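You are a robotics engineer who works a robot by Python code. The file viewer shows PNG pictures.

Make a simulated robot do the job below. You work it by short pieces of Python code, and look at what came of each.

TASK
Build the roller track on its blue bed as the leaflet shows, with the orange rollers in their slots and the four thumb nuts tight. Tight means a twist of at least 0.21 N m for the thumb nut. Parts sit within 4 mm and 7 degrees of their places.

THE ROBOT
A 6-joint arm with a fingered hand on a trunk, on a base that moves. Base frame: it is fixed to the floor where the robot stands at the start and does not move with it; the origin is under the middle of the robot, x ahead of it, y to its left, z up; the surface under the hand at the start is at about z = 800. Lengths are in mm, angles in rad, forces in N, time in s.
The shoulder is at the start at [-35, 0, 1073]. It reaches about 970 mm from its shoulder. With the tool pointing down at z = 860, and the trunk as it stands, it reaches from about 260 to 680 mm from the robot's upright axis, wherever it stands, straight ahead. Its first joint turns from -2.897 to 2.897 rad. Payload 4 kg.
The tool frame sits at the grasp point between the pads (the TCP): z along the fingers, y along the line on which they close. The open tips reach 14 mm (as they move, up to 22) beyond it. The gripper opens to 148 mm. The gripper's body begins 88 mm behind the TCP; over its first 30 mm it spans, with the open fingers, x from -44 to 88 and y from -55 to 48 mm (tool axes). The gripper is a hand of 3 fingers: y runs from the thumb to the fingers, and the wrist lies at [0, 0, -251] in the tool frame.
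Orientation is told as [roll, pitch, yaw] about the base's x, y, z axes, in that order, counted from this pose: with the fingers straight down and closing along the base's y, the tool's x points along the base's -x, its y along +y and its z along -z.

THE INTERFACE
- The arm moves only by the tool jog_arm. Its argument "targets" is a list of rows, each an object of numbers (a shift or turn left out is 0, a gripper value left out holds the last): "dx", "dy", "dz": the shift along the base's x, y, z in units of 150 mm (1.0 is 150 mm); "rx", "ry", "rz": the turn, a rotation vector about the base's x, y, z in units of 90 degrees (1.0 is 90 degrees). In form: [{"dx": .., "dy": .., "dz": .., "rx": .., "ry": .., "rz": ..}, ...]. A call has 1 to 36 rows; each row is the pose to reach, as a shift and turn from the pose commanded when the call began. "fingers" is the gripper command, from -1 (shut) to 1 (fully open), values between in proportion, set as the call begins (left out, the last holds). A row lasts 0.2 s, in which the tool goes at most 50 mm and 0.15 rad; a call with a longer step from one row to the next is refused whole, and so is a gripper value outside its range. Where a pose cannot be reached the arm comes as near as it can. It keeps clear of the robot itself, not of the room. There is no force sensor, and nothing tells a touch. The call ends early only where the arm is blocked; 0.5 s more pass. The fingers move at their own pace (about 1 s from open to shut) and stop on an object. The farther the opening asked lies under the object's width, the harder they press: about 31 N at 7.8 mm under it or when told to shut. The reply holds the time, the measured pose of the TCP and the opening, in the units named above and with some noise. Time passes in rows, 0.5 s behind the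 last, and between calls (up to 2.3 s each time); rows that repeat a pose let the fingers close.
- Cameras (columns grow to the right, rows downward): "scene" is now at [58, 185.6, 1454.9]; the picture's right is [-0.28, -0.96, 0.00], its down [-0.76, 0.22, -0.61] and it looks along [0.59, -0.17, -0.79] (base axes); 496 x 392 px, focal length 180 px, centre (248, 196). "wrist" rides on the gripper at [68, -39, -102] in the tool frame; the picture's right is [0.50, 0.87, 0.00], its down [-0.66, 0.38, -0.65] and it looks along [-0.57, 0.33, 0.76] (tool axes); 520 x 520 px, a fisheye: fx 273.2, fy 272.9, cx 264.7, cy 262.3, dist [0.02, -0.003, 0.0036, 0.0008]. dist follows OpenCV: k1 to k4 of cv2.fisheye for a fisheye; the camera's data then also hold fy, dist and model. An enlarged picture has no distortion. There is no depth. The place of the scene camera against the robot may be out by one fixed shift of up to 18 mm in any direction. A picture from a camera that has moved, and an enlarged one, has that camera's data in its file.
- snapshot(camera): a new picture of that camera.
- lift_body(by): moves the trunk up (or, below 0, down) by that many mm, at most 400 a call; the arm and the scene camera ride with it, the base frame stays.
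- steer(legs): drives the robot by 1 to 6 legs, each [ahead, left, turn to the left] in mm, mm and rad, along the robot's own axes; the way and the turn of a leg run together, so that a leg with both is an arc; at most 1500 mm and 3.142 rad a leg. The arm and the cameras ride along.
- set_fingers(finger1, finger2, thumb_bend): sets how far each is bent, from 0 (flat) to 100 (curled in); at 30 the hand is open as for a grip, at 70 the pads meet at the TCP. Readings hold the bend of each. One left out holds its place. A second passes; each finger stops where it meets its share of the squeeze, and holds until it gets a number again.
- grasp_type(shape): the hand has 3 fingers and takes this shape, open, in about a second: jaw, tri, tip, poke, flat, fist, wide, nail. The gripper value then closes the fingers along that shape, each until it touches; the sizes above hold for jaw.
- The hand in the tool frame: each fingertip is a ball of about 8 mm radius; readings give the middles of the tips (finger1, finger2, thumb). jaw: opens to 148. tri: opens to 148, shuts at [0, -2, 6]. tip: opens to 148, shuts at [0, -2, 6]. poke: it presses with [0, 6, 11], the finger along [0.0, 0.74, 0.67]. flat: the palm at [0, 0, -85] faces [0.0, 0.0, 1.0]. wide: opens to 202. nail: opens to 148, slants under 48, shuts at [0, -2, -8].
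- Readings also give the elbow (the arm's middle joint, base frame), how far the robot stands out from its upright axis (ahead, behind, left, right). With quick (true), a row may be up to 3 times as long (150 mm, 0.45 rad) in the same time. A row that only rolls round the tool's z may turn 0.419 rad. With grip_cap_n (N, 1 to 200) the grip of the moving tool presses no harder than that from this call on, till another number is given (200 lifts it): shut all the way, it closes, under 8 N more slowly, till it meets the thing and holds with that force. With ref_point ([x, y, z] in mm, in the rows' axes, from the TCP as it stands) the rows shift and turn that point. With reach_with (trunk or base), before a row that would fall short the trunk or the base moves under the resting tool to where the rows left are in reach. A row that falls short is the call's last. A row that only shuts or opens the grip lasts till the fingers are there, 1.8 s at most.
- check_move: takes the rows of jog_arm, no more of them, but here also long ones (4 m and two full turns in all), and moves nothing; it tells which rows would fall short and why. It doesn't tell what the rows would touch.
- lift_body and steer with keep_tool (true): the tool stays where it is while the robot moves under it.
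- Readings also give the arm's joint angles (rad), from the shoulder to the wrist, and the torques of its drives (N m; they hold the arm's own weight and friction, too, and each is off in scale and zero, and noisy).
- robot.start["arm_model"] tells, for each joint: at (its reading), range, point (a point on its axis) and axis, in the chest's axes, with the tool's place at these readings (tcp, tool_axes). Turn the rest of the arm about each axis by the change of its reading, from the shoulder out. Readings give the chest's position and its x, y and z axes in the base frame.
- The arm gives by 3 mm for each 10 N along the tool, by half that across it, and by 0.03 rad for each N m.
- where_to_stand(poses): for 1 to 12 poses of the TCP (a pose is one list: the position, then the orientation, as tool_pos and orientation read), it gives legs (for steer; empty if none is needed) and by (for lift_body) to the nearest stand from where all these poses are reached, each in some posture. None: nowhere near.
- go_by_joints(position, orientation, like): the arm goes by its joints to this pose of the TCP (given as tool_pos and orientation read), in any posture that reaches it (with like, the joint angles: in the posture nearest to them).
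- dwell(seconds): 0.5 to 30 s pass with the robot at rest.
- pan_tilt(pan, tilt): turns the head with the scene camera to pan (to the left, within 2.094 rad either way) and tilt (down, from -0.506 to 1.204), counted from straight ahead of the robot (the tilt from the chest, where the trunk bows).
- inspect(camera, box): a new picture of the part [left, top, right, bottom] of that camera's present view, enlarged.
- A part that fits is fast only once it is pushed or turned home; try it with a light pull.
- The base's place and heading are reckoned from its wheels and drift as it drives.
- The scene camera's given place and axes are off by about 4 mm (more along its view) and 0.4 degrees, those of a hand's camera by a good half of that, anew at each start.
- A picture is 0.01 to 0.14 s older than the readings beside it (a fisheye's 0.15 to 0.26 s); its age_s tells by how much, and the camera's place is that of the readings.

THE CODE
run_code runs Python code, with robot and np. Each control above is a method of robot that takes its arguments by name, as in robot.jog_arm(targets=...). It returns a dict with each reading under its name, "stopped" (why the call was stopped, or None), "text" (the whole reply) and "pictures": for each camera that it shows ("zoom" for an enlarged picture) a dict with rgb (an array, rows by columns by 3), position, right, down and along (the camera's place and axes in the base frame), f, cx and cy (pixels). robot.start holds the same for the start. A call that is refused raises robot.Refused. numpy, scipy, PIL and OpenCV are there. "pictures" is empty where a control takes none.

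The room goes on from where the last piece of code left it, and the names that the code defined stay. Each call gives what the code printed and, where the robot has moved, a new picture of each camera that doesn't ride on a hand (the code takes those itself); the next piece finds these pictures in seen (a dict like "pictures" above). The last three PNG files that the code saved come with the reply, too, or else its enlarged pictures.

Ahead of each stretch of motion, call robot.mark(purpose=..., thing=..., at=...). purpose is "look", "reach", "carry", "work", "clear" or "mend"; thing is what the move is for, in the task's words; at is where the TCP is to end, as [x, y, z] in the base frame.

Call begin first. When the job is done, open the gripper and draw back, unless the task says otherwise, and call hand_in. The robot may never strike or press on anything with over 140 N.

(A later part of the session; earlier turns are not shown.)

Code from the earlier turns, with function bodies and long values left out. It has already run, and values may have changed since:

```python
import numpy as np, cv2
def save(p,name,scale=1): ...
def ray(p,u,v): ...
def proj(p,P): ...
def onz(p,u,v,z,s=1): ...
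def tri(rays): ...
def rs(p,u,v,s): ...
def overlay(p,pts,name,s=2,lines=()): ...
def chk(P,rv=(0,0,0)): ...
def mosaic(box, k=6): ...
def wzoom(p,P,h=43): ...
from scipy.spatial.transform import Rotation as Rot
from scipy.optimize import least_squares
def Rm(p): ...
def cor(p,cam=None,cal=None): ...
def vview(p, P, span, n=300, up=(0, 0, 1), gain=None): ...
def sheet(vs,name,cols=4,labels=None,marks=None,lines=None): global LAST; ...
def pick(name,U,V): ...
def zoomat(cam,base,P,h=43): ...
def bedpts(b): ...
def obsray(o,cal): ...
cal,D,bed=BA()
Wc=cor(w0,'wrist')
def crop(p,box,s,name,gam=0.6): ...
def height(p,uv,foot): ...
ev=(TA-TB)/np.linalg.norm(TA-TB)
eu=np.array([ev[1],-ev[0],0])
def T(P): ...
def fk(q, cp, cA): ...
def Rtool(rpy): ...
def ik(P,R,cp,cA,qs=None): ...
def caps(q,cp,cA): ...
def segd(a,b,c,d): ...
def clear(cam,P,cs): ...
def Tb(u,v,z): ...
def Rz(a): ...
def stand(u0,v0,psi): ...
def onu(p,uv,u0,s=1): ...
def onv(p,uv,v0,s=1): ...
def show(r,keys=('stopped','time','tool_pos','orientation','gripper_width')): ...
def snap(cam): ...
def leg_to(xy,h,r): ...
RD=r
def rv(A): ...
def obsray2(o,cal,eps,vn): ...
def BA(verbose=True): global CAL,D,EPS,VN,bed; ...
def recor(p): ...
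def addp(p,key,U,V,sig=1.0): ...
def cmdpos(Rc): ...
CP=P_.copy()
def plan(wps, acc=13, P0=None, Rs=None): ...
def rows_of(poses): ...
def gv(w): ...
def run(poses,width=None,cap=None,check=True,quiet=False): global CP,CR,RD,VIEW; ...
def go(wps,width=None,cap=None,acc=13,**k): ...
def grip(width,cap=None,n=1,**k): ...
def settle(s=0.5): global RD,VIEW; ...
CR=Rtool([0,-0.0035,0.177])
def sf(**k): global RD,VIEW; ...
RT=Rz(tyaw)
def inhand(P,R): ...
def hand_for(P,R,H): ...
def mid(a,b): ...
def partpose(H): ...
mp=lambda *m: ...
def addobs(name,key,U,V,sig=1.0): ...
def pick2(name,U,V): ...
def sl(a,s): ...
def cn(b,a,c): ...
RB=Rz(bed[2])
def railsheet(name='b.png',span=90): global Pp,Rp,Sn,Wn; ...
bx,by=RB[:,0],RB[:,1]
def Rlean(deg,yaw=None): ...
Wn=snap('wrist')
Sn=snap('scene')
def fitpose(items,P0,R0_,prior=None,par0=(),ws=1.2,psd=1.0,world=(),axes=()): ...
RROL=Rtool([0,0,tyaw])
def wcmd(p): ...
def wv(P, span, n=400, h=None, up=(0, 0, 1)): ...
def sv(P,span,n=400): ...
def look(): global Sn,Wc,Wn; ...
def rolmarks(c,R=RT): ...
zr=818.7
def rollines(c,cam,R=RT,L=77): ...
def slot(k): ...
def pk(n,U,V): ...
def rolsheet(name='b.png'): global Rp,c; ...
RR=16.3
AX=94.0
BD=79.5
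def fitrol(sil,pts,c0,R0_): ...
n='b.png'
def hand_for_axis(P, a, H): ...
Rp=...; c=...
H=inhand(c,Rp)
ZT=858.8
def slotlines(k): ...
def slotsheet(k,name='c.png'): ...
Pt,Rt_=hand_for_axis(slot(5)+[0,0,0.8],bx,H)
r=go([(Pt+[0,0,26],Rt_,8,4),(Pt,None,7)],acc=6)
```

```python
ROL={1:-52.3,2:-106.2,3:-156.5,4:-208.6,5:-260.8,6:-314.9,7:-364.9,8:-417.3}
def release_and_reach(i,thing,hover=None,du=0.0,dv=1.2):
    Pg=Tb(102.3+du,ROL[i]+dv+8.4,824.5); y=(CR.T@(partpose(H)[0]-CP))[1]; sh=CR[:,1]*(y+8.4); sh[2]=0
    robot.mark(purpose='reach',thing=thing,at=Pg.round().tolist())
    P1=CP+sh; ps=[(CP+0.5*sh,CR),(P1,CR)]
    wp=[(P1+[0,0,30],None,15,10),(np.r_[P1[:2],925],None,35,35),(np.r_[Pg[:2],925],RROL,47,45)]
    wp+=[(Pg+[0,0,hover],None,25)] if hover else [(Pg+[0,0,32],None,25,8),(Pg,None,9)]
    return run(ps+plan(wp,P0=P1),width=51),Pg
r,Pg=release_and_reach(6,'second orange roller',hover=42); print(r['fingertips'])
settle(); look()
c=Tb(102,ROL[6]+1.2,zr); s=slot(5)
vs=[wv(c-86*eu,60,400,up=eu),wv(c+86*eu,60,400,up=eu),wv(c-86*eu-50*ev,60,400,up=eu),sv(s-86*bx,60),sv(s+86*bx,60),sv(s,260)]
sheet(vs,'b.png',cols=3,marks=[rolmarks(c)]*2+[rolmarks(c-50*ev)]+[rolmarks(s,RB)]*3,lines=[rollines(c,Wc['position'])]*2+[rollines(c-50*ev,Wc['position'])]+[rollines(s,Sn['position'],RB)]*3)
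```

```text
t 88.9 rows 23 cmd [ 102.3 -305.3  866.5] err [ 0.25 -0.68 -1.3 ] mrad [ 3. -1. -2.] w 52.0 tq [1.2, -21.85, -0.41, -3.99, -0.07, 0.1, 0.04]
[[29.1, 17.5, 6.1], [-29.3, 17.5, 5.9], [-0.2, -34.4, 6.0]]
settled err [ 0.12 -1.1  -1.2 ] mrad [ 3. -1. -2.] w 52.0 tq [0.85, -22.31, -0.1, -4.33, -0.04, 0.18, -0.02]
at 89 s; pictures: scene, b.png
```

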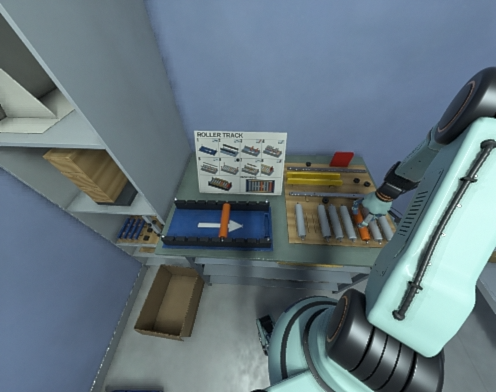

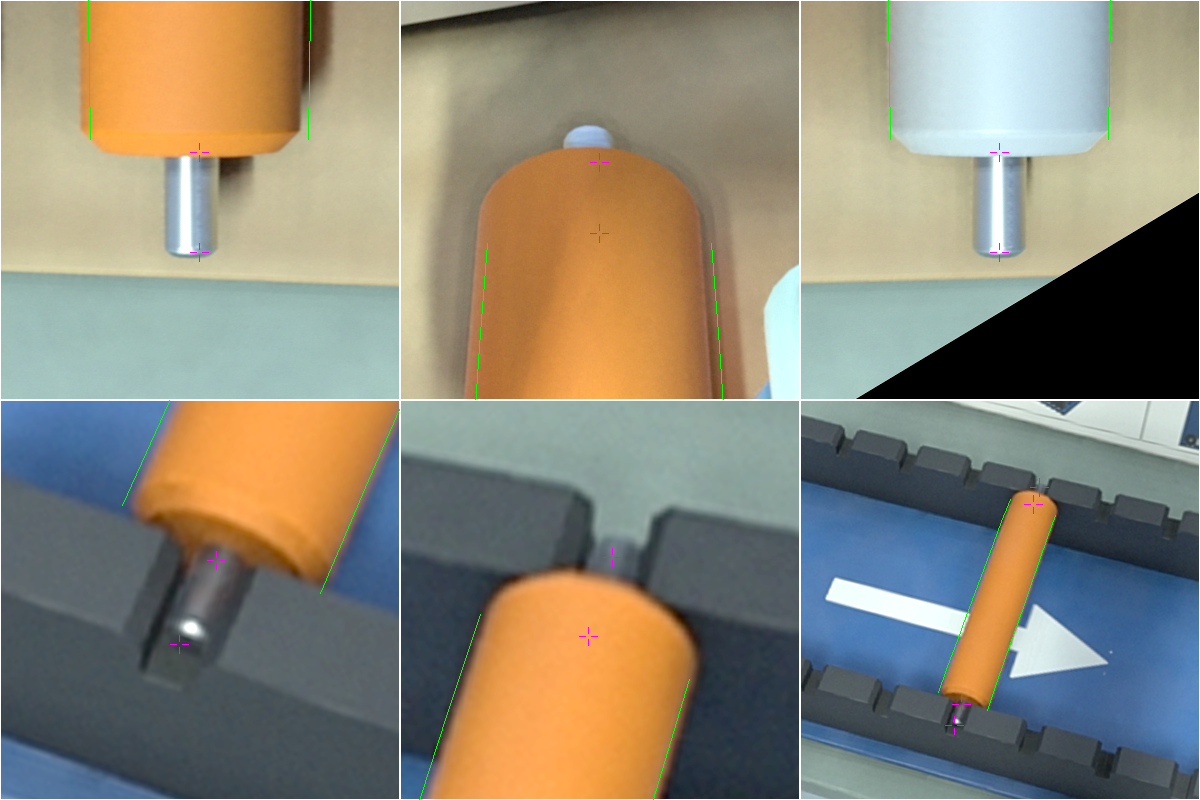

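```python
def pickup(v,lift=45,z=825,u=102.3):
    global H
    Pg=Tb(u,v+8.4,z)
    if np.linalg.norm(Pg-CP)>3: go([(Pg+[0,0,25],None,10,4),(Pg,None,9)])
    r=grip(0,cap=20); print(r['fingertips'],r['bend'])
    H=(np.array([0.8,-12.,3.5]),CR.T@RT)
def lift(k,thing,lift=45):
    robot.mark(purpose='carry',thing=thing,at=(slot(k)+12*by+[0,0,4]).round().tolist())
    r=go([(CP+[0,0,lift],None,12)],acc=5); print(r['fingertips'],r['bend'])
pickup(-312.3,z=825.3); lift(8,'second orange roller'); rolsheet()
```

```text
t 91.1 rows 6 cmd [ 102.3 -303.9  825.3] err [-0.18 -0.73  1.4 ] mrad [ 3. -1. -2.] w 51.6 tq [1.93, -21.51, -0.01, -3.35, 0.07, 0.17, -0.06]
t 92.0 rows 1 cmd [ 102.3 -303.9  825.3] err [ 0.12 -0.07 -0.1 ] mrad [ 3. -1. -2.] w 38.9 tq [2.05, -22.44, -0.22, -4.03, -0.12, -0.07, -0.03]
[[20.8, 12.2, 7.9], [-21.0, 12.0, 6.8], [0.0, -31.0, 6.0]] [61.0, 61.0, 57.0]
t 93.9 rows 7 cmd [ 102.3 -303.9  870.3] err [ 0.27 -1.57 -0.3 ] mrad [ 3. -1. -2.] w 32.1 tq [1.76, -22.07, -0.1, -4.31, 0.04, 0.14, -0.02]
[[7.9, 4.3, 2.1], [-3.5, 8.3, 4.9], [0.6, -35.8, 6.3]] [71.0, 71.0, 55.0]
at 94 s; pictures: scene, b.png
```

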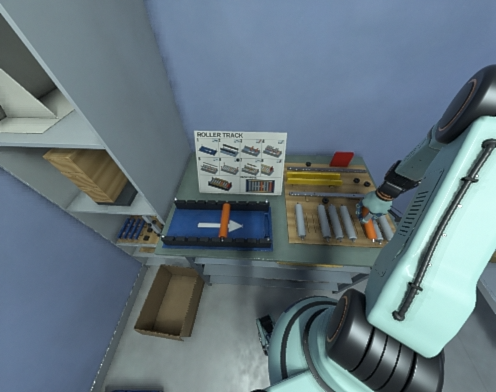

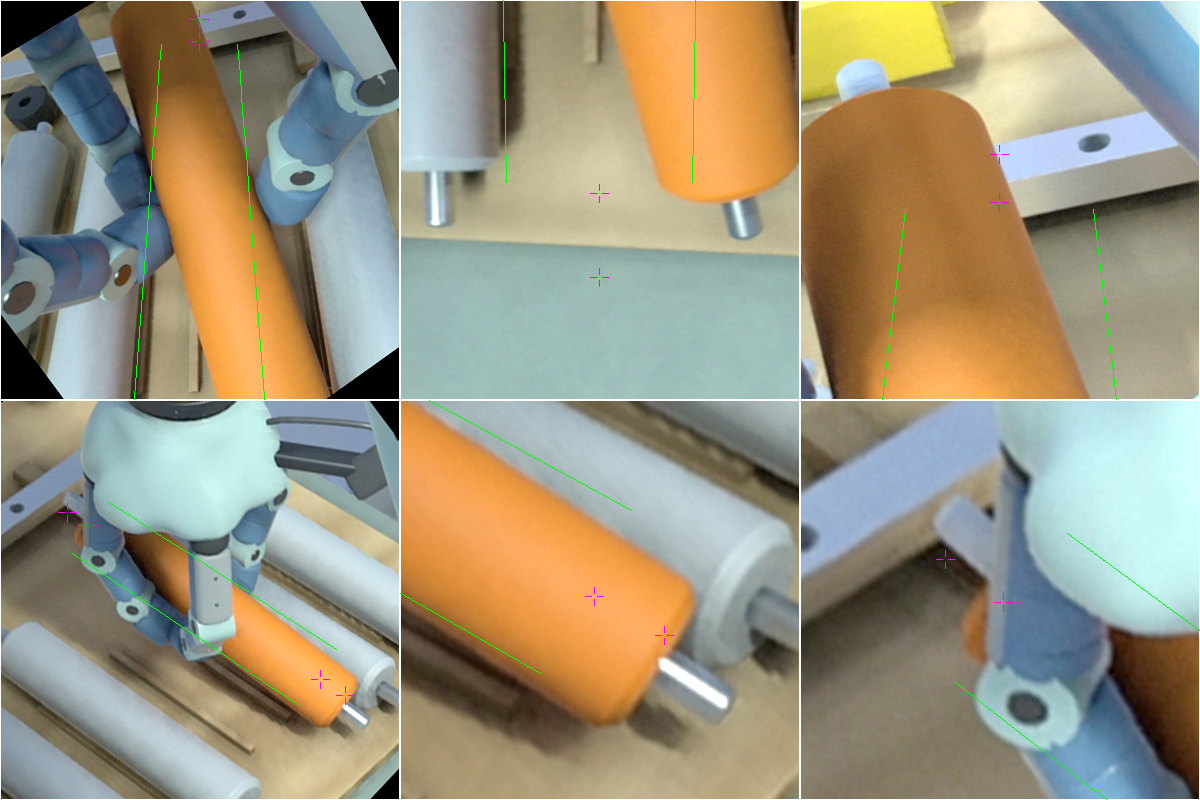

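```python
n='b.png'
c,Rp=fitrol([(n,608,10),(n,660,175),(n,797,165),(n,1030,240),(n,1083,385),(n,984,125),(n,835,385),(n,213,385),(n,327,385),(n,115,30)],[(n,745,232,-AX),(n,722,706,-AX),(n,944,520,AX)],c,Rp@Rot.from_rotvec([0,-.3,.2]).as_matrix()); H=inhand(c,Rp)
Pt,Rt_=hand_for_axis(slot(8)+[0,0,42],bx,H); print(T(Pt),rv(RT.T@Rt_@RROL.T@RT))
r=go([(np.r_[CP[:2],925],None,22,40),(np.r_[Pt[:2],930],Rt_,36,25),(Pt,None,16)],acc=8); print(r['fingertips']); settle()
rolsheet()
```

```text
roller [  95.15 -320.05  854.54] axis vs bed [916. 176. 361.] in hand [  7.15 -16.15  15.76] sd [0.4  0.07 0.51] [6. 1.] res [ 0.6 -5.1 -7.7 -0.4 -1.2 -2.6  1.1  1.4  4.3 -3.7 -1.6  1.5  0.3 -1.9 -1.7  0.6 -4.5 -2.7 -0.7]
[ 81.87 149.63 903.01] [-0.05  0.37 -0.19]
t 98.4 rows 20 cmd [ 81.87 149.63 903.01] err [-0.3  -0.35  0.59] mrad [1. 0. 2.] w 32.1 tq [-0.99, -24.2, 0.08, -4.98, 0.12, 0.54, 0.05]
[[7.9, 4.3, 2.1], [-3.2, 5.4, 5.4], [0.0, -34.9, 6.2]]
settled err [-0.5  -0.38  0.69] mrad [1. 0. 2.] w 32.0 tq [0.09, -23.39, -0.11, -4.72, 0.19, 0.6, -0.04]
at 99 s; pictures: scene, b.png
```

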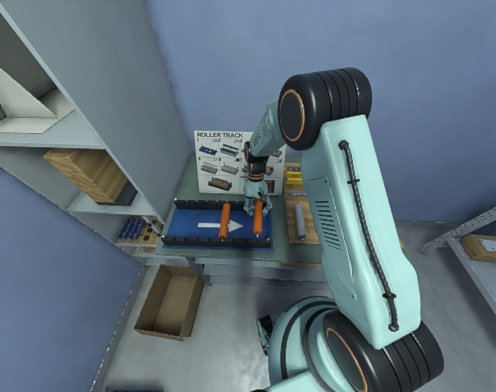

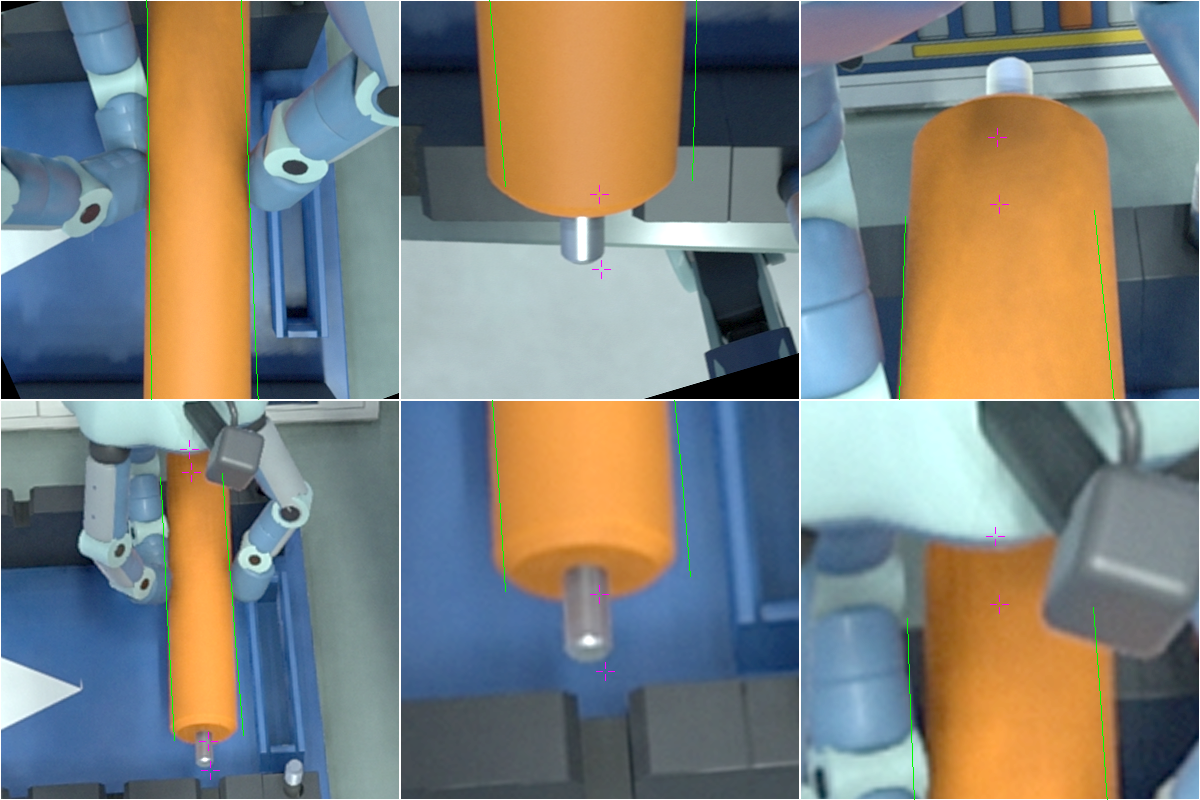

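```python
c,Rp=fitrol([(n,478,20),(n,686,20),(n,486,165),(n,677,165),(n,913,160),(n,1108,160),(n,898,385),(n,1124,385),(n,147,200),(n,249,200)],[(n,582,250,-AX),(n,587,647,-AX),(n,1009,74,AX)],c,Rp); H=inhand(c,Rp)
slotsheet(8)
```

```text
roller [ 71.01 135.01 897.81] axis vs bed [997. -36.  63.] in hand [  5.34 -15.83   8.91] sd [0.48 0.11 0.3 ] [7. 1.] res [-1.4 -0.  -0.1 -1.  -1.3 -1.  -0.3 -1.  -2.8 -2.3  0.8  1.6 -0.1 -0.5 -0.5 -0.2  0.  -1.7  0.1]
at 99 s; pictures: c.png
```

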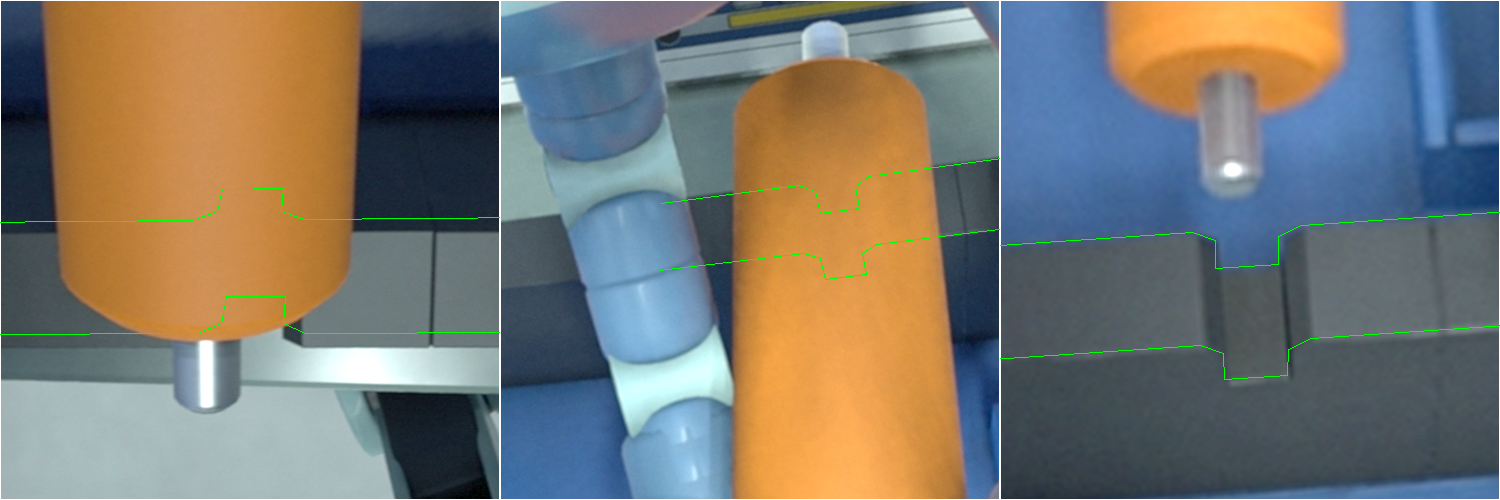

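```python
RR=16.05
c,Rp=fitrol([(n,478,20),(n,686,20),(n,486,165),(n,677,165),(n,913,160),(n,1108,160),(n,898,385),(n,1124,385),(n,147,200),(n,249,200)],[(n,582,250,-AX),(n,587,647,-AX),(n,1009,74,AX)],c,Rp); H=inhand(c,Rp)
Pt,Rt_=hand_for_axis(slot(8)+[0,0,0.8]-1.0*bx,bx,H)
r=go([(Pt+[0,0,30],Rt_,8,4),(Pt,None,7)],acc=6); print(r['fingertips'])
rolsheet()
```

```text
roller [ 71.12 134.95 898.5 ] axis vs bed [998. -35.  60.] in hand [  5.47 -15.92   8.24] sd [0.48 0.11 0.3 ] [7. 1.] res [-0.7  0.7  0.6 -0.3 -0.4 -0.   0.6 -0.1 -1.9 -1.4  0.5  0.4 -0.2 -0.3 -0.  -0.2  0.2 -0.5  0.2]
t 100.9 rows 9 cmd [ 76.31 149.94 854.97] err [-0.04  0.67  1.13] mrad [-3.  3. -1.] w 32.0 tq [-0.53, -24.84, -0.63, -4.64, 0.04, 0.62, -0.03]
[[7.9, 4.3, 2.1], [-3.2, 5.4, 5.4], [0.0, -34.9, 6.2]]
at 101 s; pictures: scene, b.png
```

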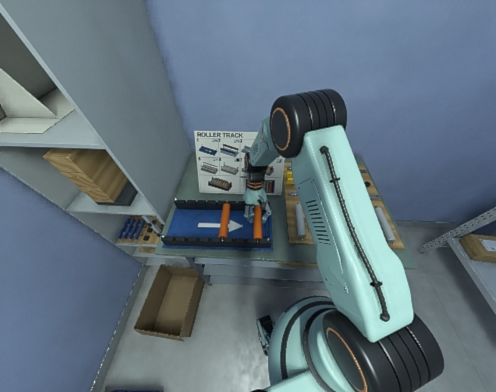

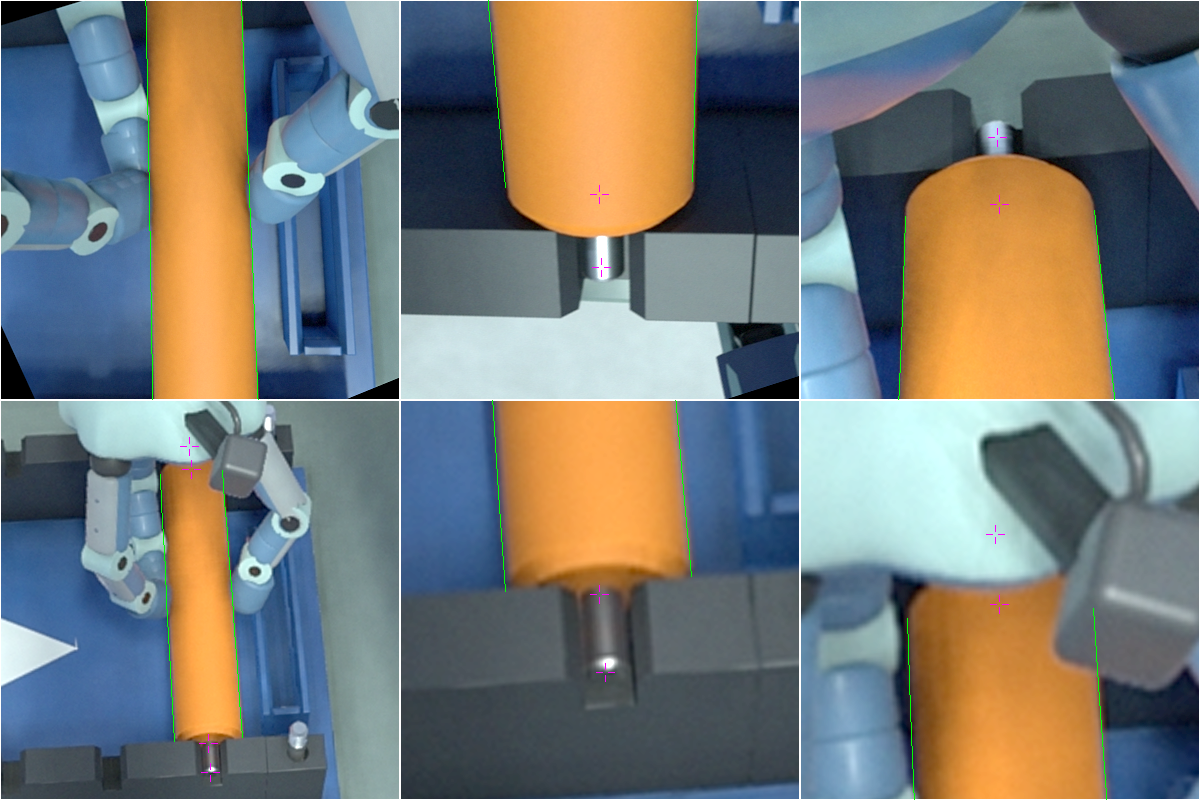

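```python
YC=18.5
def leave_and_reach(i,thing,prev,hover=None,dv=1.2,z=825,thumb=50,back=5.):
    robot.mark(purpose='clear',thing=prev,at=(CP+[0,0,60]).round().tolist())
    sf(thumb_bend=thumb)
    Pg=Tb(102.3,ROL[i]+dv+YC,z)
    robot.mark(purpose='reach',thing=thing,at=Pg.round().tolist())
    P1=CP+back*CR[:,1]; a=-CR[:,2]; a=a-bx*(a@bx); a/=np.linalg.norm(a); P2=P1+32*a
    wp=[(P1,None,6,3),(P2,None,18,12),(np.r_[P2[:2]+12*a[:2],925],None,35,30),(np.r_[Pg[:2],925],RROL,47,45)]
    wp+=[(Pg+[0,0,hover],None,25)] if hover else [(Pg+[0,0,32],None,25,8),(Pg,None,9)]
    return go(wp),Pg
r,Pg=leave_and_reach(1,'grey roller','second orange roller',hover=40); print(r['fingertips'],r['bend'])
look(); c=Tb(102,ROL[1]+1.2,zr); s=slot(8)
vs=[wv(c-86*eu,60,400,up=eu),wv(c+86*eu,60,400,up=eu),wv(c+[0,0,30],130,400,up=eu),sv(s-86*bx,60),sv(s+86*bx,60),sv(s,260)]
sheet(vs,'b.png',cols=3,marks=[rolmarks(c)]*3+[rolmarks(s,RB)]*3,lines=[rollines(c,Wc['position'])]*3+[rollines(s,Sn['position'],RB)]*3)
```

```text
t 102.0 None [[8.2, 2.5, 2.2], [-2.4, 3.0, 5.1], [-0.9, -45.7, 4.7]] [71.0, 72.0, 49.0] 32.3
t 104.6 rows 12 cmd [102.3 -32.6 865. ] err [ 0.06 -0.01 -0.8 ] mrad [-4. -0.  1.] w 27.4 tq [-0.19, -18.49, 0.3, -3.34, 0.03, 0.1, 0.03]
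[[7.5, -4.1, -0.3], [-2.9, -2.9, 3.2], [1.0, -44.5, 6.4]] [73.0, 73.0, 49.0]
at 105 s; pictures: scene, b.png
```

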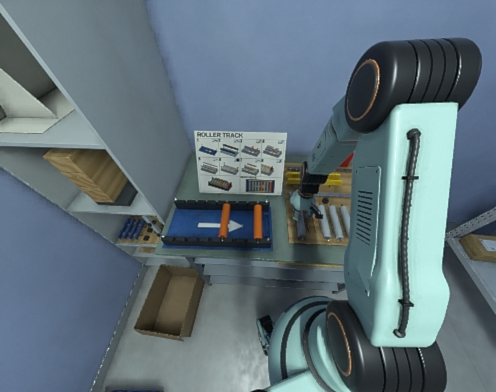

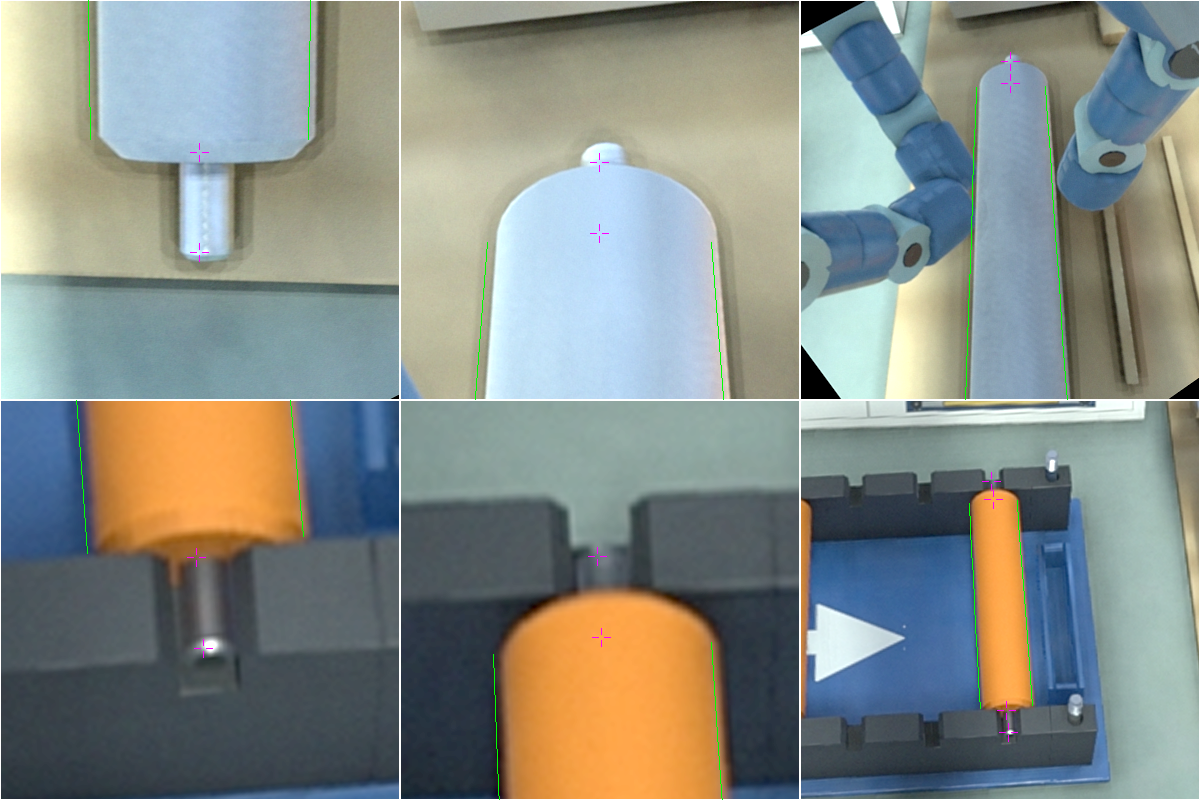

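```python
sf(finger1=68.5,finger2=68.5)
YC=17.5
Pg=Tb(101.3,-52.1+YC,825.3)
r=go([(Pg+[0,0,25],None,10,4),(Pg,None,9)],cap=20)
sf(thumb_bend=70); print(RD['joint torques'])
H=(np.array([0.3,-12.,4.5]),CR.T@RT)
lift(7,'grey roller'); rolsheet()
```

```text
t 105.5 None [[11.3, 6.0, 5.9], [-9.7, 5.7, 5.5], [1.0, -44.5, 6.4]] [68.0, 68.0, 50.0] 37.4
t 107.0 rows 6 cmd [101.3 -34.6 825.3] err [-0.21 -0.66  0.8 ] mrad [-4.  2.  1.] w 37.8 tq [-0.33, -21.59, -0.2, -3.18, 0.12, 0.07, -0.04]
t 108.3 None [[10.3, 7.5, 6.5], [-10.0, 5.3, 6.4], [-0.3, -36.3, 14.4]] [68.0, 67.0, 64.0] 29.8
[-2.05, -16.01, -0.58, -1.89, 0.44, -0.01, -0.01]
t 110.2 rows 7 cmd [101.3 -34.6 870.3] err [ 0.02 -0.83 -0.1 ] mrad [-1.  1.  1.] w 29.3 tq [0.31, -19.48, -0.27, -3.75, -0.01, 0.11, -0.09]
[[11.3, 9.2, 5.2], [-9.9, 7.9, 6.7], [-0.1, -32.7, 15.3]] [67.0, 67.0, 67.0]
at 110 s; pictures: scene, b.png
```

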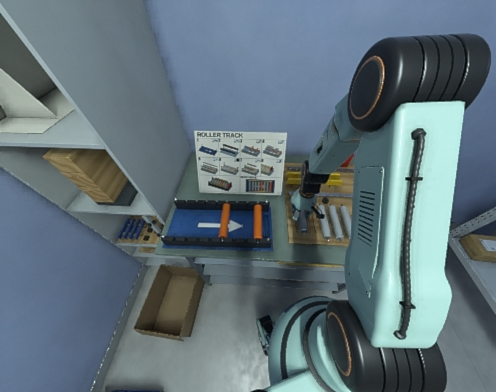

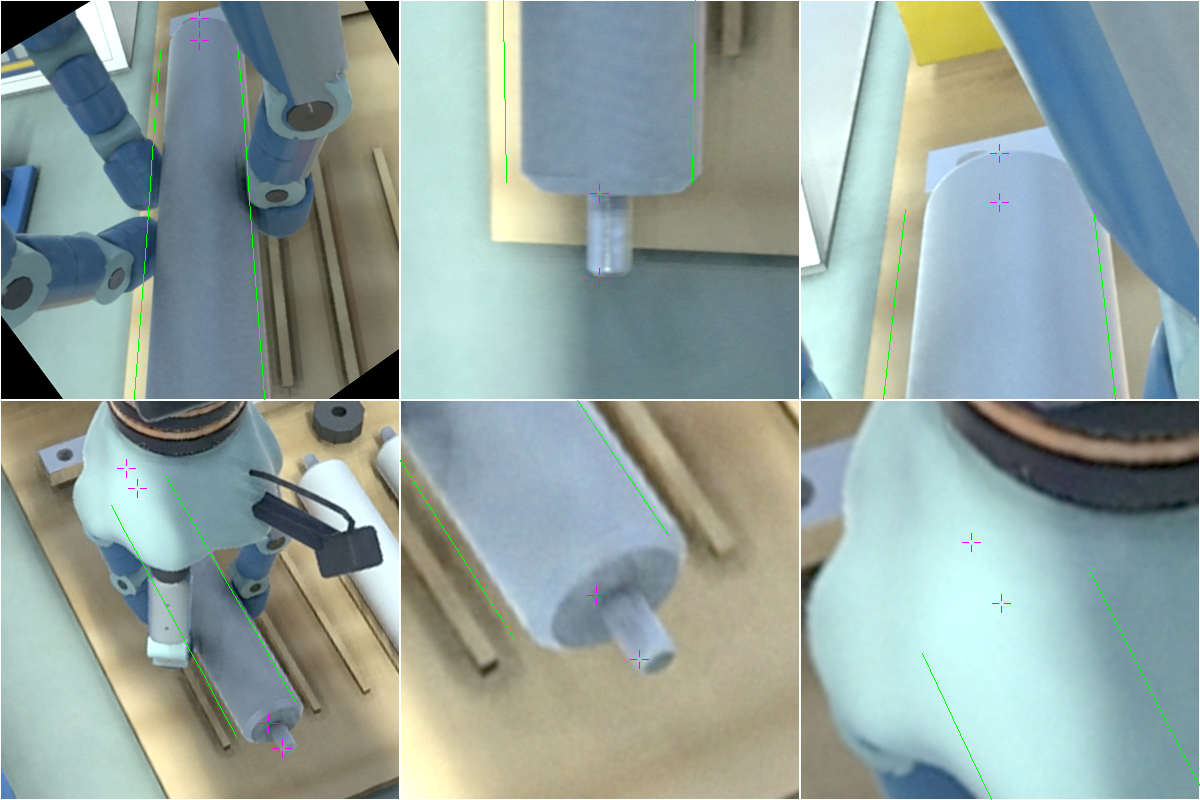

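```python
n='b.png'
c,Rp=fitrol([(n,520,20),(n,704,20),(n,522,165),(n,701,165),(n,922,230),(n,1101,230),(n,908,385),(n,1128,385),(n,147,385),(n,271,385)],[(n,608,270,-AX),(n,657,659,-AX),(n,610,188,-BD)],c,Rp); H=inhand(c,Rp)
def carry(k,h=36,dl=0.0):
    Pt,Rt_=hand_for_axis(slot(k)+[0,0,h]-0.7*bx+dl*by,bx,H)
    r=go([(np.r_[CP[:2],925],None,30,40),(np.r_[Pt[:2],925],Rt_,45,25),(Pt,None,20)],acc=10); print(r['fingertips']); return r
carry(7,dl=1); settle(); rolsheet(); slotsheet(7)
```

```text
roller [101.97 -47.57 860.41] axis vs bed [999. -23. -24.] in hand [ -0.67 -12.97   9.89] sd [0.22 0.13 0.44] [7. 2.] res [-0.  -0.7 -0.7 -1.4  0.6 -2.4 -0.5  3.  -0.9  1.4  2.   0.3 -0.3 -1.8  1.1 -1.2  0.8 -0.9 -0.3]
t 113.3 rows 13 cmd [ 63.56 195.88 895.96] err [-1.97 -0.9   0.04] mrad [ 2.  4. -1.] w 29.8 tq [-0.14, -20.65, -0.08, -4.51, 0.0, 0.11, -0.03]
[[11.1, 10.0, 6.3], [-10.5, 10.1, 6.0], [-0.2, -34.0, 16.2]]
settled err [-2.05 -1.02  0.04] mrad [ 2.  4. -1.] w 29.3 tq [-0.93, -20.43, -0.28, -4.05, 0.03, 0.15, -0.01]
at 114 s; pictures: scene, b.png, c.png
```

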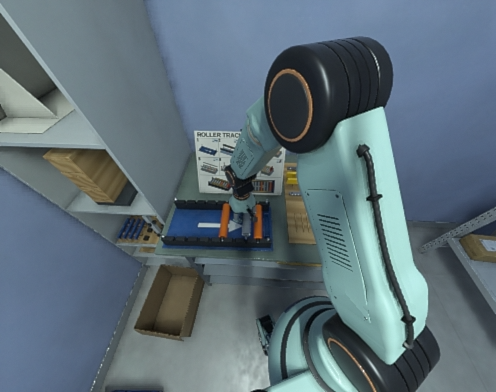

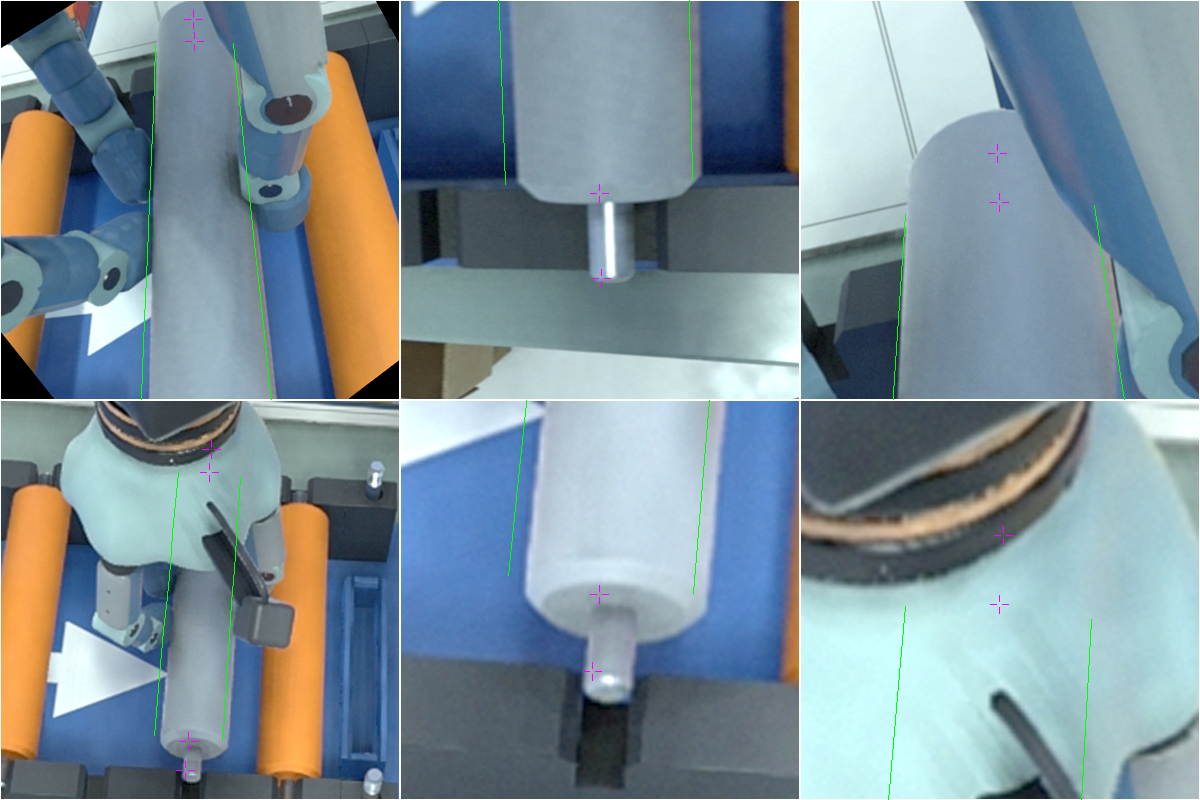

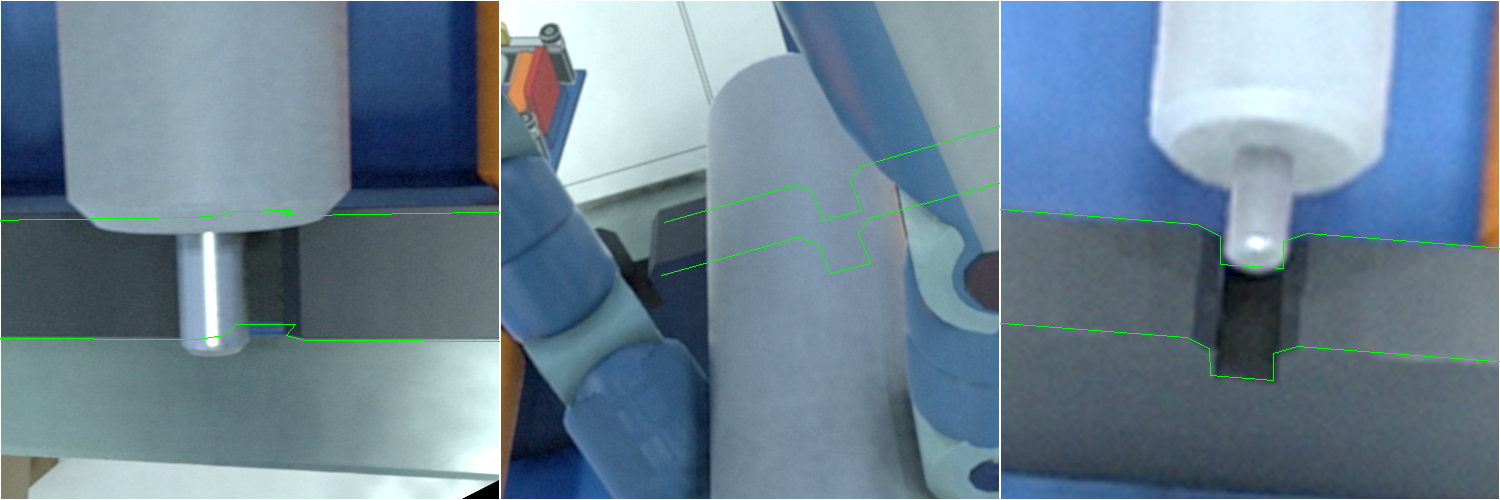

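```python
def fitrol(sil,pts,c0,R0_,rim=None):
    S=[pick(*s)[1:] for s in sil]; Pt=[(pick(n_,U,V),a) for n_,U,V,a in pts]; rm=pick(*rim)[1:] if rim else None; th=np.linspace(0,np.pi,400)
    def get(x): return c0+x[:3],R0_@Rot.from_rotvec([0,x[3],x[4]]).as_matrix()
    def res(x):
        c,R=get(x); a=R[:,0]; r=[]
        for o,d in S: nn=np.cross(d,a); r.append((abs((c-o)@nn)/np.linalg.norm(nn)-RR)/0.2)
        for (v,o,d),t in Pt: r+=list(np.cross(c+a*t-o,d)/(0.3 if v['src']['cam']=='wrist' else 1.5))
        if rm:
            o,d=rm; s=np.cross(a,c-o); s/=np.linalg.norm(s); up=np.cross(s,a); up*=np.sign(up[2]); w=np.cross(s,d); w*=np.sign(w[2]); r.append(((c+77.0*a+RR*up-o)@w)/0.3)
        return np.r_[r,x[:3]/20,x[3:]/0.5]
    s=least_squares(res,np.zeros(5),loss='soft_l1',f_scale=1.5); c,R=get(s.x); sd=np.sqrt(np.diag(np.linalg.inv(s.jac.T@s.jac)))
    print('roller',T(c),'axis vs bed',(RB.T@R[:,0]*1000).round(0),'in hand',CR.T@(c-CP),'sd',sd[:3],(sd[3:]*1000).round(0),'res',s.fun[:-5].round(1)); return c,R
c,Rp=fitrol([(n,514,20),(n,700,20),(n,518,165),(n,702,170),(n,907,200),(n,899,385),(n,155,100),(n,150,385),(n,275,385)],[(n,612,276,-AX),(n,607,687,-AX),(n,610,196,-BD)],c,Rp,rim=(n,1000,109)); H=inhand(c,Rp)
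def lower(k,h,dl=0.7,du=-0.3):
    Pt,Rt_=hand_for_axis(slot(k)+[0,0,h]+du*bx+dl*by,bx,H)
    r=go([(Pt+[0,0,27-h],Rt_,8,4),(Pt,None,7)],acc=6); print(r['fingertips'])
lower(7,7); rolsheet()
```

```text
roller [ 64.53 181.28 887.23] axis vs bed [999.  -3.  51.] in hand [ -0.42 -14.61   8.75] sd [0.26 0.13 0.35] [7. 2.] res [-2.3  1.   0.7  0.5 -0.   0.1  0.4 -0.2 -1.1  1.   0.1 -0.2 -0.7  0.6 -0.3  0.5 -0.3 -0.1  0. ]
t 115.5 rows 7 cmd [ 64.62 197.25 865.85] err [-0.66 -0.66 -1.45] mrad [-2. -3. -0.] w 29.3 tq [-0.58, -22.38, -0.01, -4.32, 0.0, 0.23, -0.04]
[[10.3, 6.0, 4.5], [-9.8, 6.0, 5.6], [0.0, -36.3, 16.8]]
at 116 s; pictures: scene, b.png
```

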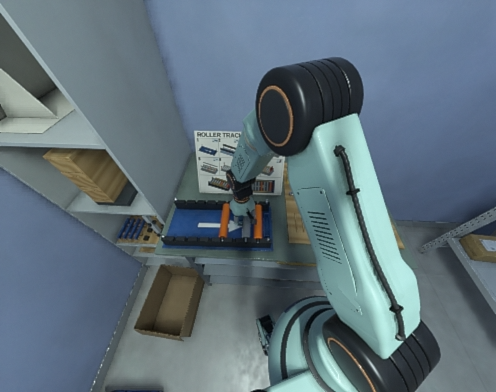

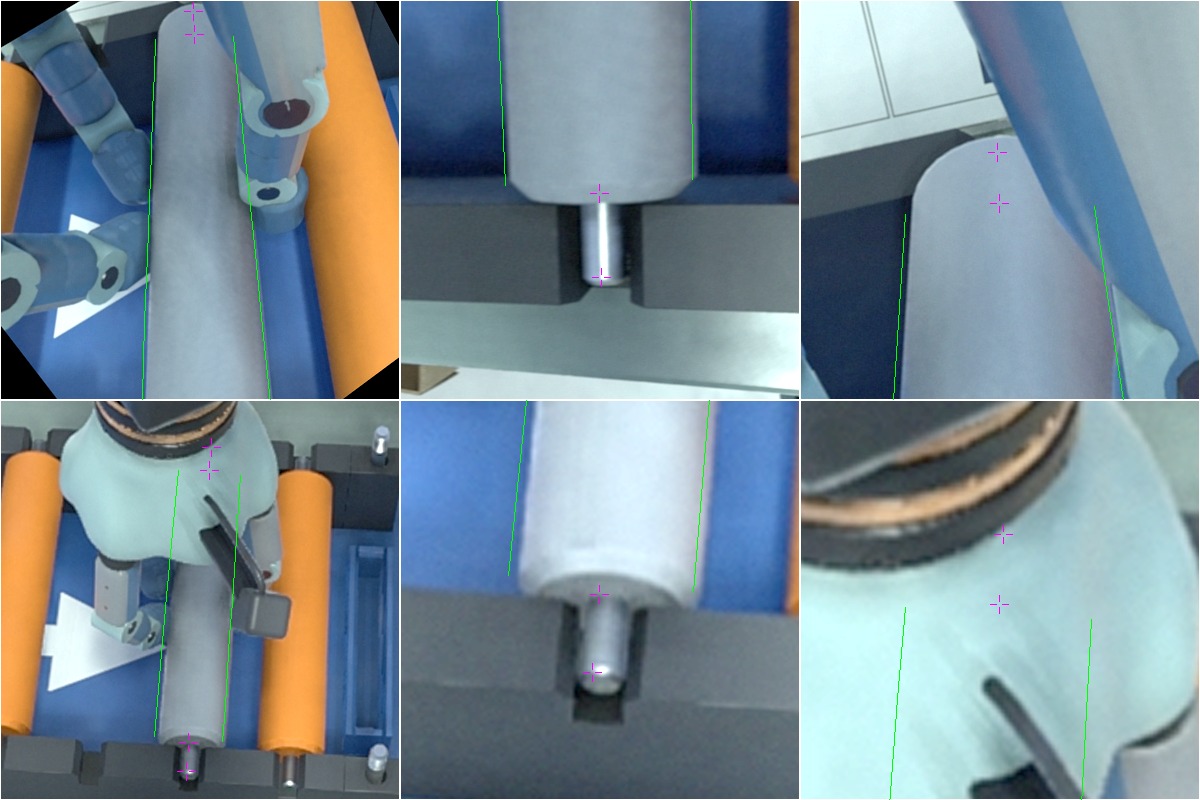

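```python
def leave_and_reach(i,thing,prev,hover=None,dv=1.2,z=825.3,thumb=50,back=3.):
    robot.mark(purpose='clear',thing=prev,at=(CP+[0,0,60]).round().tolist())
    sf(finger1=68.5,finger2=68.5,thumb_bend=thumb)
    Pg=Tb(101.8,ROL[i]+dv+YC,z)
    robot.mark(purpose='reach',thing=thing,at=Pg.round().tolist())
    P1=CP+back*CR[:,1]+[0,0,3]; P2=P1+[0,0,30]
    wp=[(P1,None,6,3),(P2,None,18,12),(np.r_[P2[:2],925],None,35,30),(np.r_[Pg[:2],925],RROL,47,45)]
    wp+=[(Pg+[0,0,hover],None,25)] if hover else [(Pg+[0,0,32],None,25,8),(Pg,None,9)]
    return go(wp),Pg
def traysheet(i,k,dv=1.2):
    look(); c=Tb(102,ROL[i]+dv,zr); s=slot(k)
    vs=[wv(c-86*eu,60,400,up=eu),wv(c+86*eu,60,400,up=eu),wv(c+[0,0,30],130,400,up=eu),sv(s-86*bx,60),sv(s+86*bx,60),sv(s,260)]
    sheet(vs,'b.png',cols=3,marks=[rolmarks(c)]*3+[rolmarks(s,RB)]*3,lines=[rollines(c,Wc['position'])]*3+[rollines(s,Sn['position'],RB)]*3)
r,Pg=leave_and_reach(3,'grey roller','grey roller',hover=40); print(r['fingertips'],r['bend']); traysheet(3,7)
```

```text
t 116.8 None [[11.0, 5.6, 6.8], [-12.9, 7.1, 6.1], [-0.5, -41.1, 8.3]] [67.0, 67.0, 55.0] 33.7
t 120.5 rows 15 cmd [ 101.8 -137.8  865.3] err [-0.32 -0.77 -1.7 ] mrad [ 1. -3.  1.] w 62.7 tq [0.78, -20.25, -0.82, -3.19, 0.02, 0.04, -0.04]
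[[10.0, 5.7, 6.0], [-10.2, 6.1, 6.4], [-0.4, -71.5, 5.8]] [68.0, 68.0, 39.0]
at 120 s; pictures: scene, b.png
```

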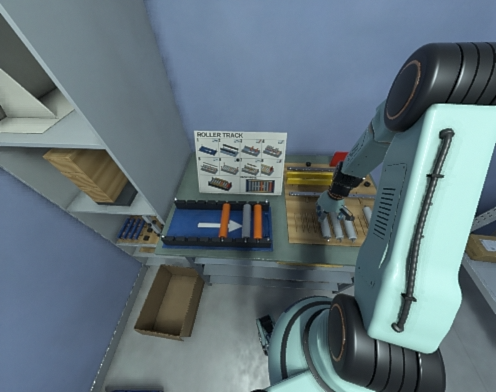

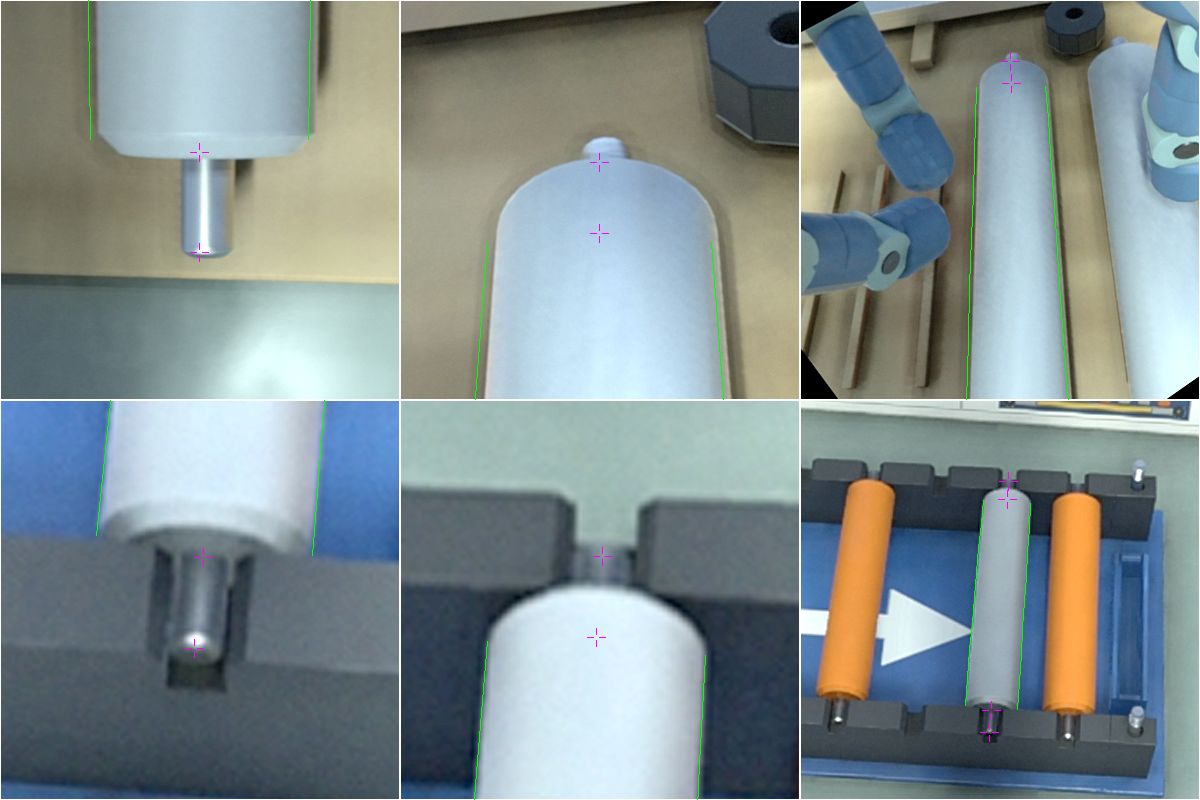

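```python
def take(i,k,v,u=101.6,z=825.8,dl=0.5):
    global H
    if abs(RD['bend'][2]-50)>2: sf(thumb_bend=50)
    Pg=Tb(u,v+YC,z)
    go([(Pg+[0,0,25],None,10,4),(Pg,None,9)],cap=20)
    sf(thumb_bend=62)
    H=(np.array([-0.3,-13.5,8.]),CR.T@RT)
    robot.mark(purpose='carry',thing='grey roller',at=(slot(k)+14*by+[0,0,15]).round().tolist())
    Pt,Rt_=hand_for_axis(slot(k)+[0,0,38]-0.5*bx+dl*by,bx,H)
    r=go([(CP+[0,0,30],None,11,10),(np.r_[CP[:2],925],None,30,40),(np.r_[Pt[:2],925],Rt_,45,25),(Pt,None,20)],acc=9); print(r['fingertips'],r['bend']); settle(); rolsheet()
take(3,6,ROL[3]+0.2)
```

```text
t 121.3 None [[10.0, 5.7, 6.0], [-10.2, 6.1, 6.4], [0.3, -46.5, 5.9]] [68.0, 68.0, 50.0] 37.9
t 123.0 rows 6 cmd [ 101.6 -138.8  825.8] err [ 1.39 -0.33 -0.8 ] mrad [ 0. -5.  1.] w 36.0 tq [1.57, -19.73, -0.11, -3.77, -0.16, 0.0, -0.02]
t 124.1 None [[10.9, 5.9, 5.1], [-10.4, 5.2, 5.6], [-0.7, -37.2, 8.4]] [68.0, 68.0, 56.0] 29.6
t 128.2 rows 19 cmd [ 62.99 242.91 896.09] err [-0.03 -0.02  0.11] mrad [ 5.  2. -3.] w 29.7 tq [-0.75, -21.46, -0.12, -4.31, -0.05, 0.1, -0.1]
[[10.9, 4.9, 5.6], [-10.7, 4.7, 5.7], [-0.7, -37.2, 8.4]] [68.0, 68.0, 56.0]
settled err [-0.12 -0.14  0.11] mrad [ 2.  2. -4.] w 29.7 tq [-0.86, -22.44, -0.34, -4.72, -0.09, 0.2, 0.07]
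at 129 s; pictures: scene, b.png
```

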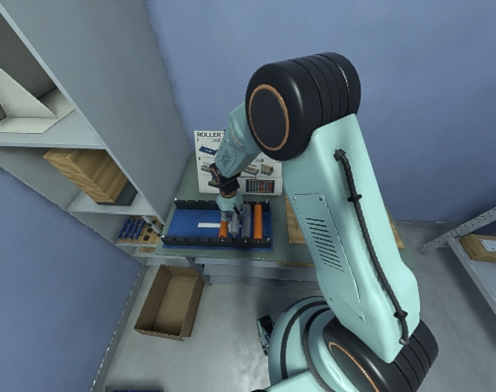

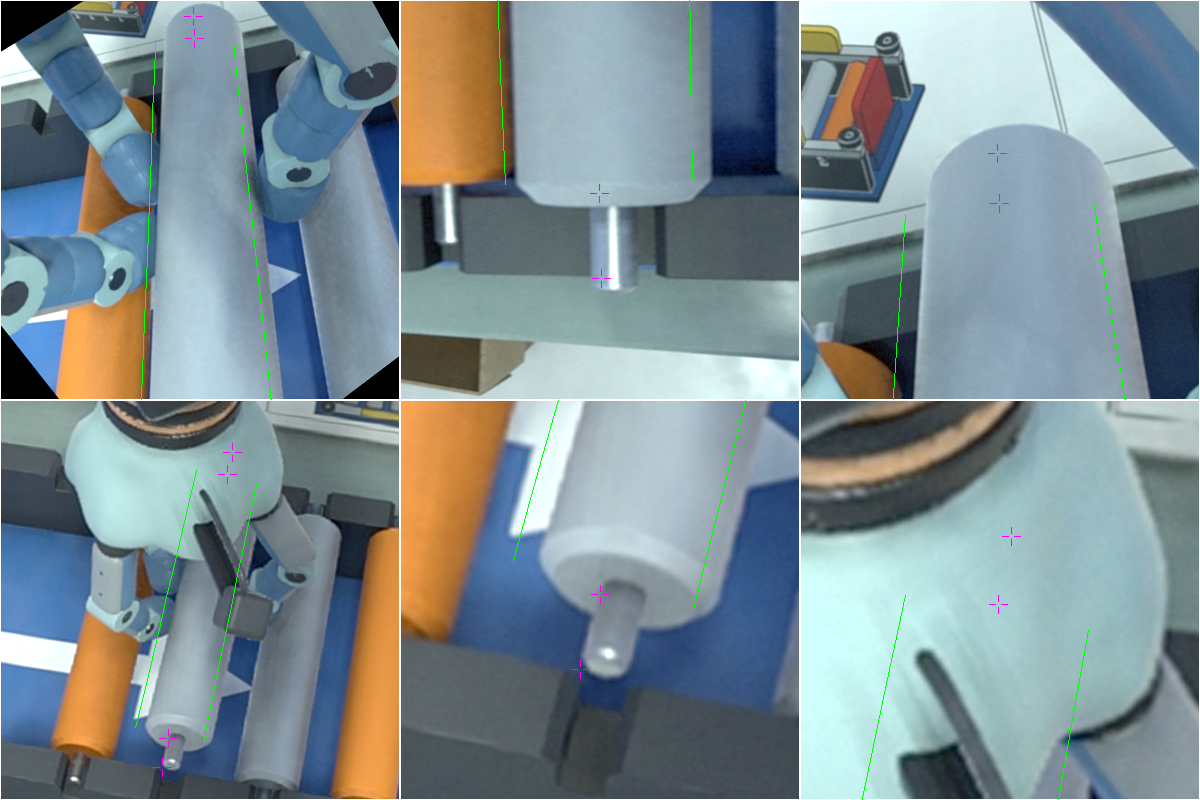

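```python
c,Rp=fitrol([(n,510,20),(n,710,20),(n,517,170),(n,711,170),(n,928,200),(n,915,385),(n,1113,200),(n,1146,385),(n,150,385),(n,284,385)],[(n,614,284,-AX),(n,606,661,-AX),(n,613,200,-BD)],c,Rp,rim=(n,1021,124)); H=inhand(c,Rp)
lower(6,10,dl=1.0); rolsheet()
```

```text
roller [ 63.9  225.83 890.64] axis vs bed [1000.    1.  -31.] in hand [ -0.43 -17.09   5.45] sd [0.25 0.12 0.34] [6. 2.] res [ 0.9 -0.1 -1.1 -0.3 -1.5 -0.  -0.8 -0.8 -0.2  1.9  0.7 -0.5 -0.3 -0.5  0.1 -0.2  0.6  0.7  0.1 -0.6]
t 130.3 rows 6 cmd [ 62.79 246.99 865.53] err [-0.04 -2.32  1.07] mrad [-4. -2. -2.] w 30.0 tq [-1.14, -21.57, -0.51, -4.88, 0.2, -0.32, -0.07]
[[10.7, 5.8, 6.7], [-9.8, 7.4, 5.7], [-0.2, -37.2, 8.3]]
at 130 s; pictures: scene, b.png
```

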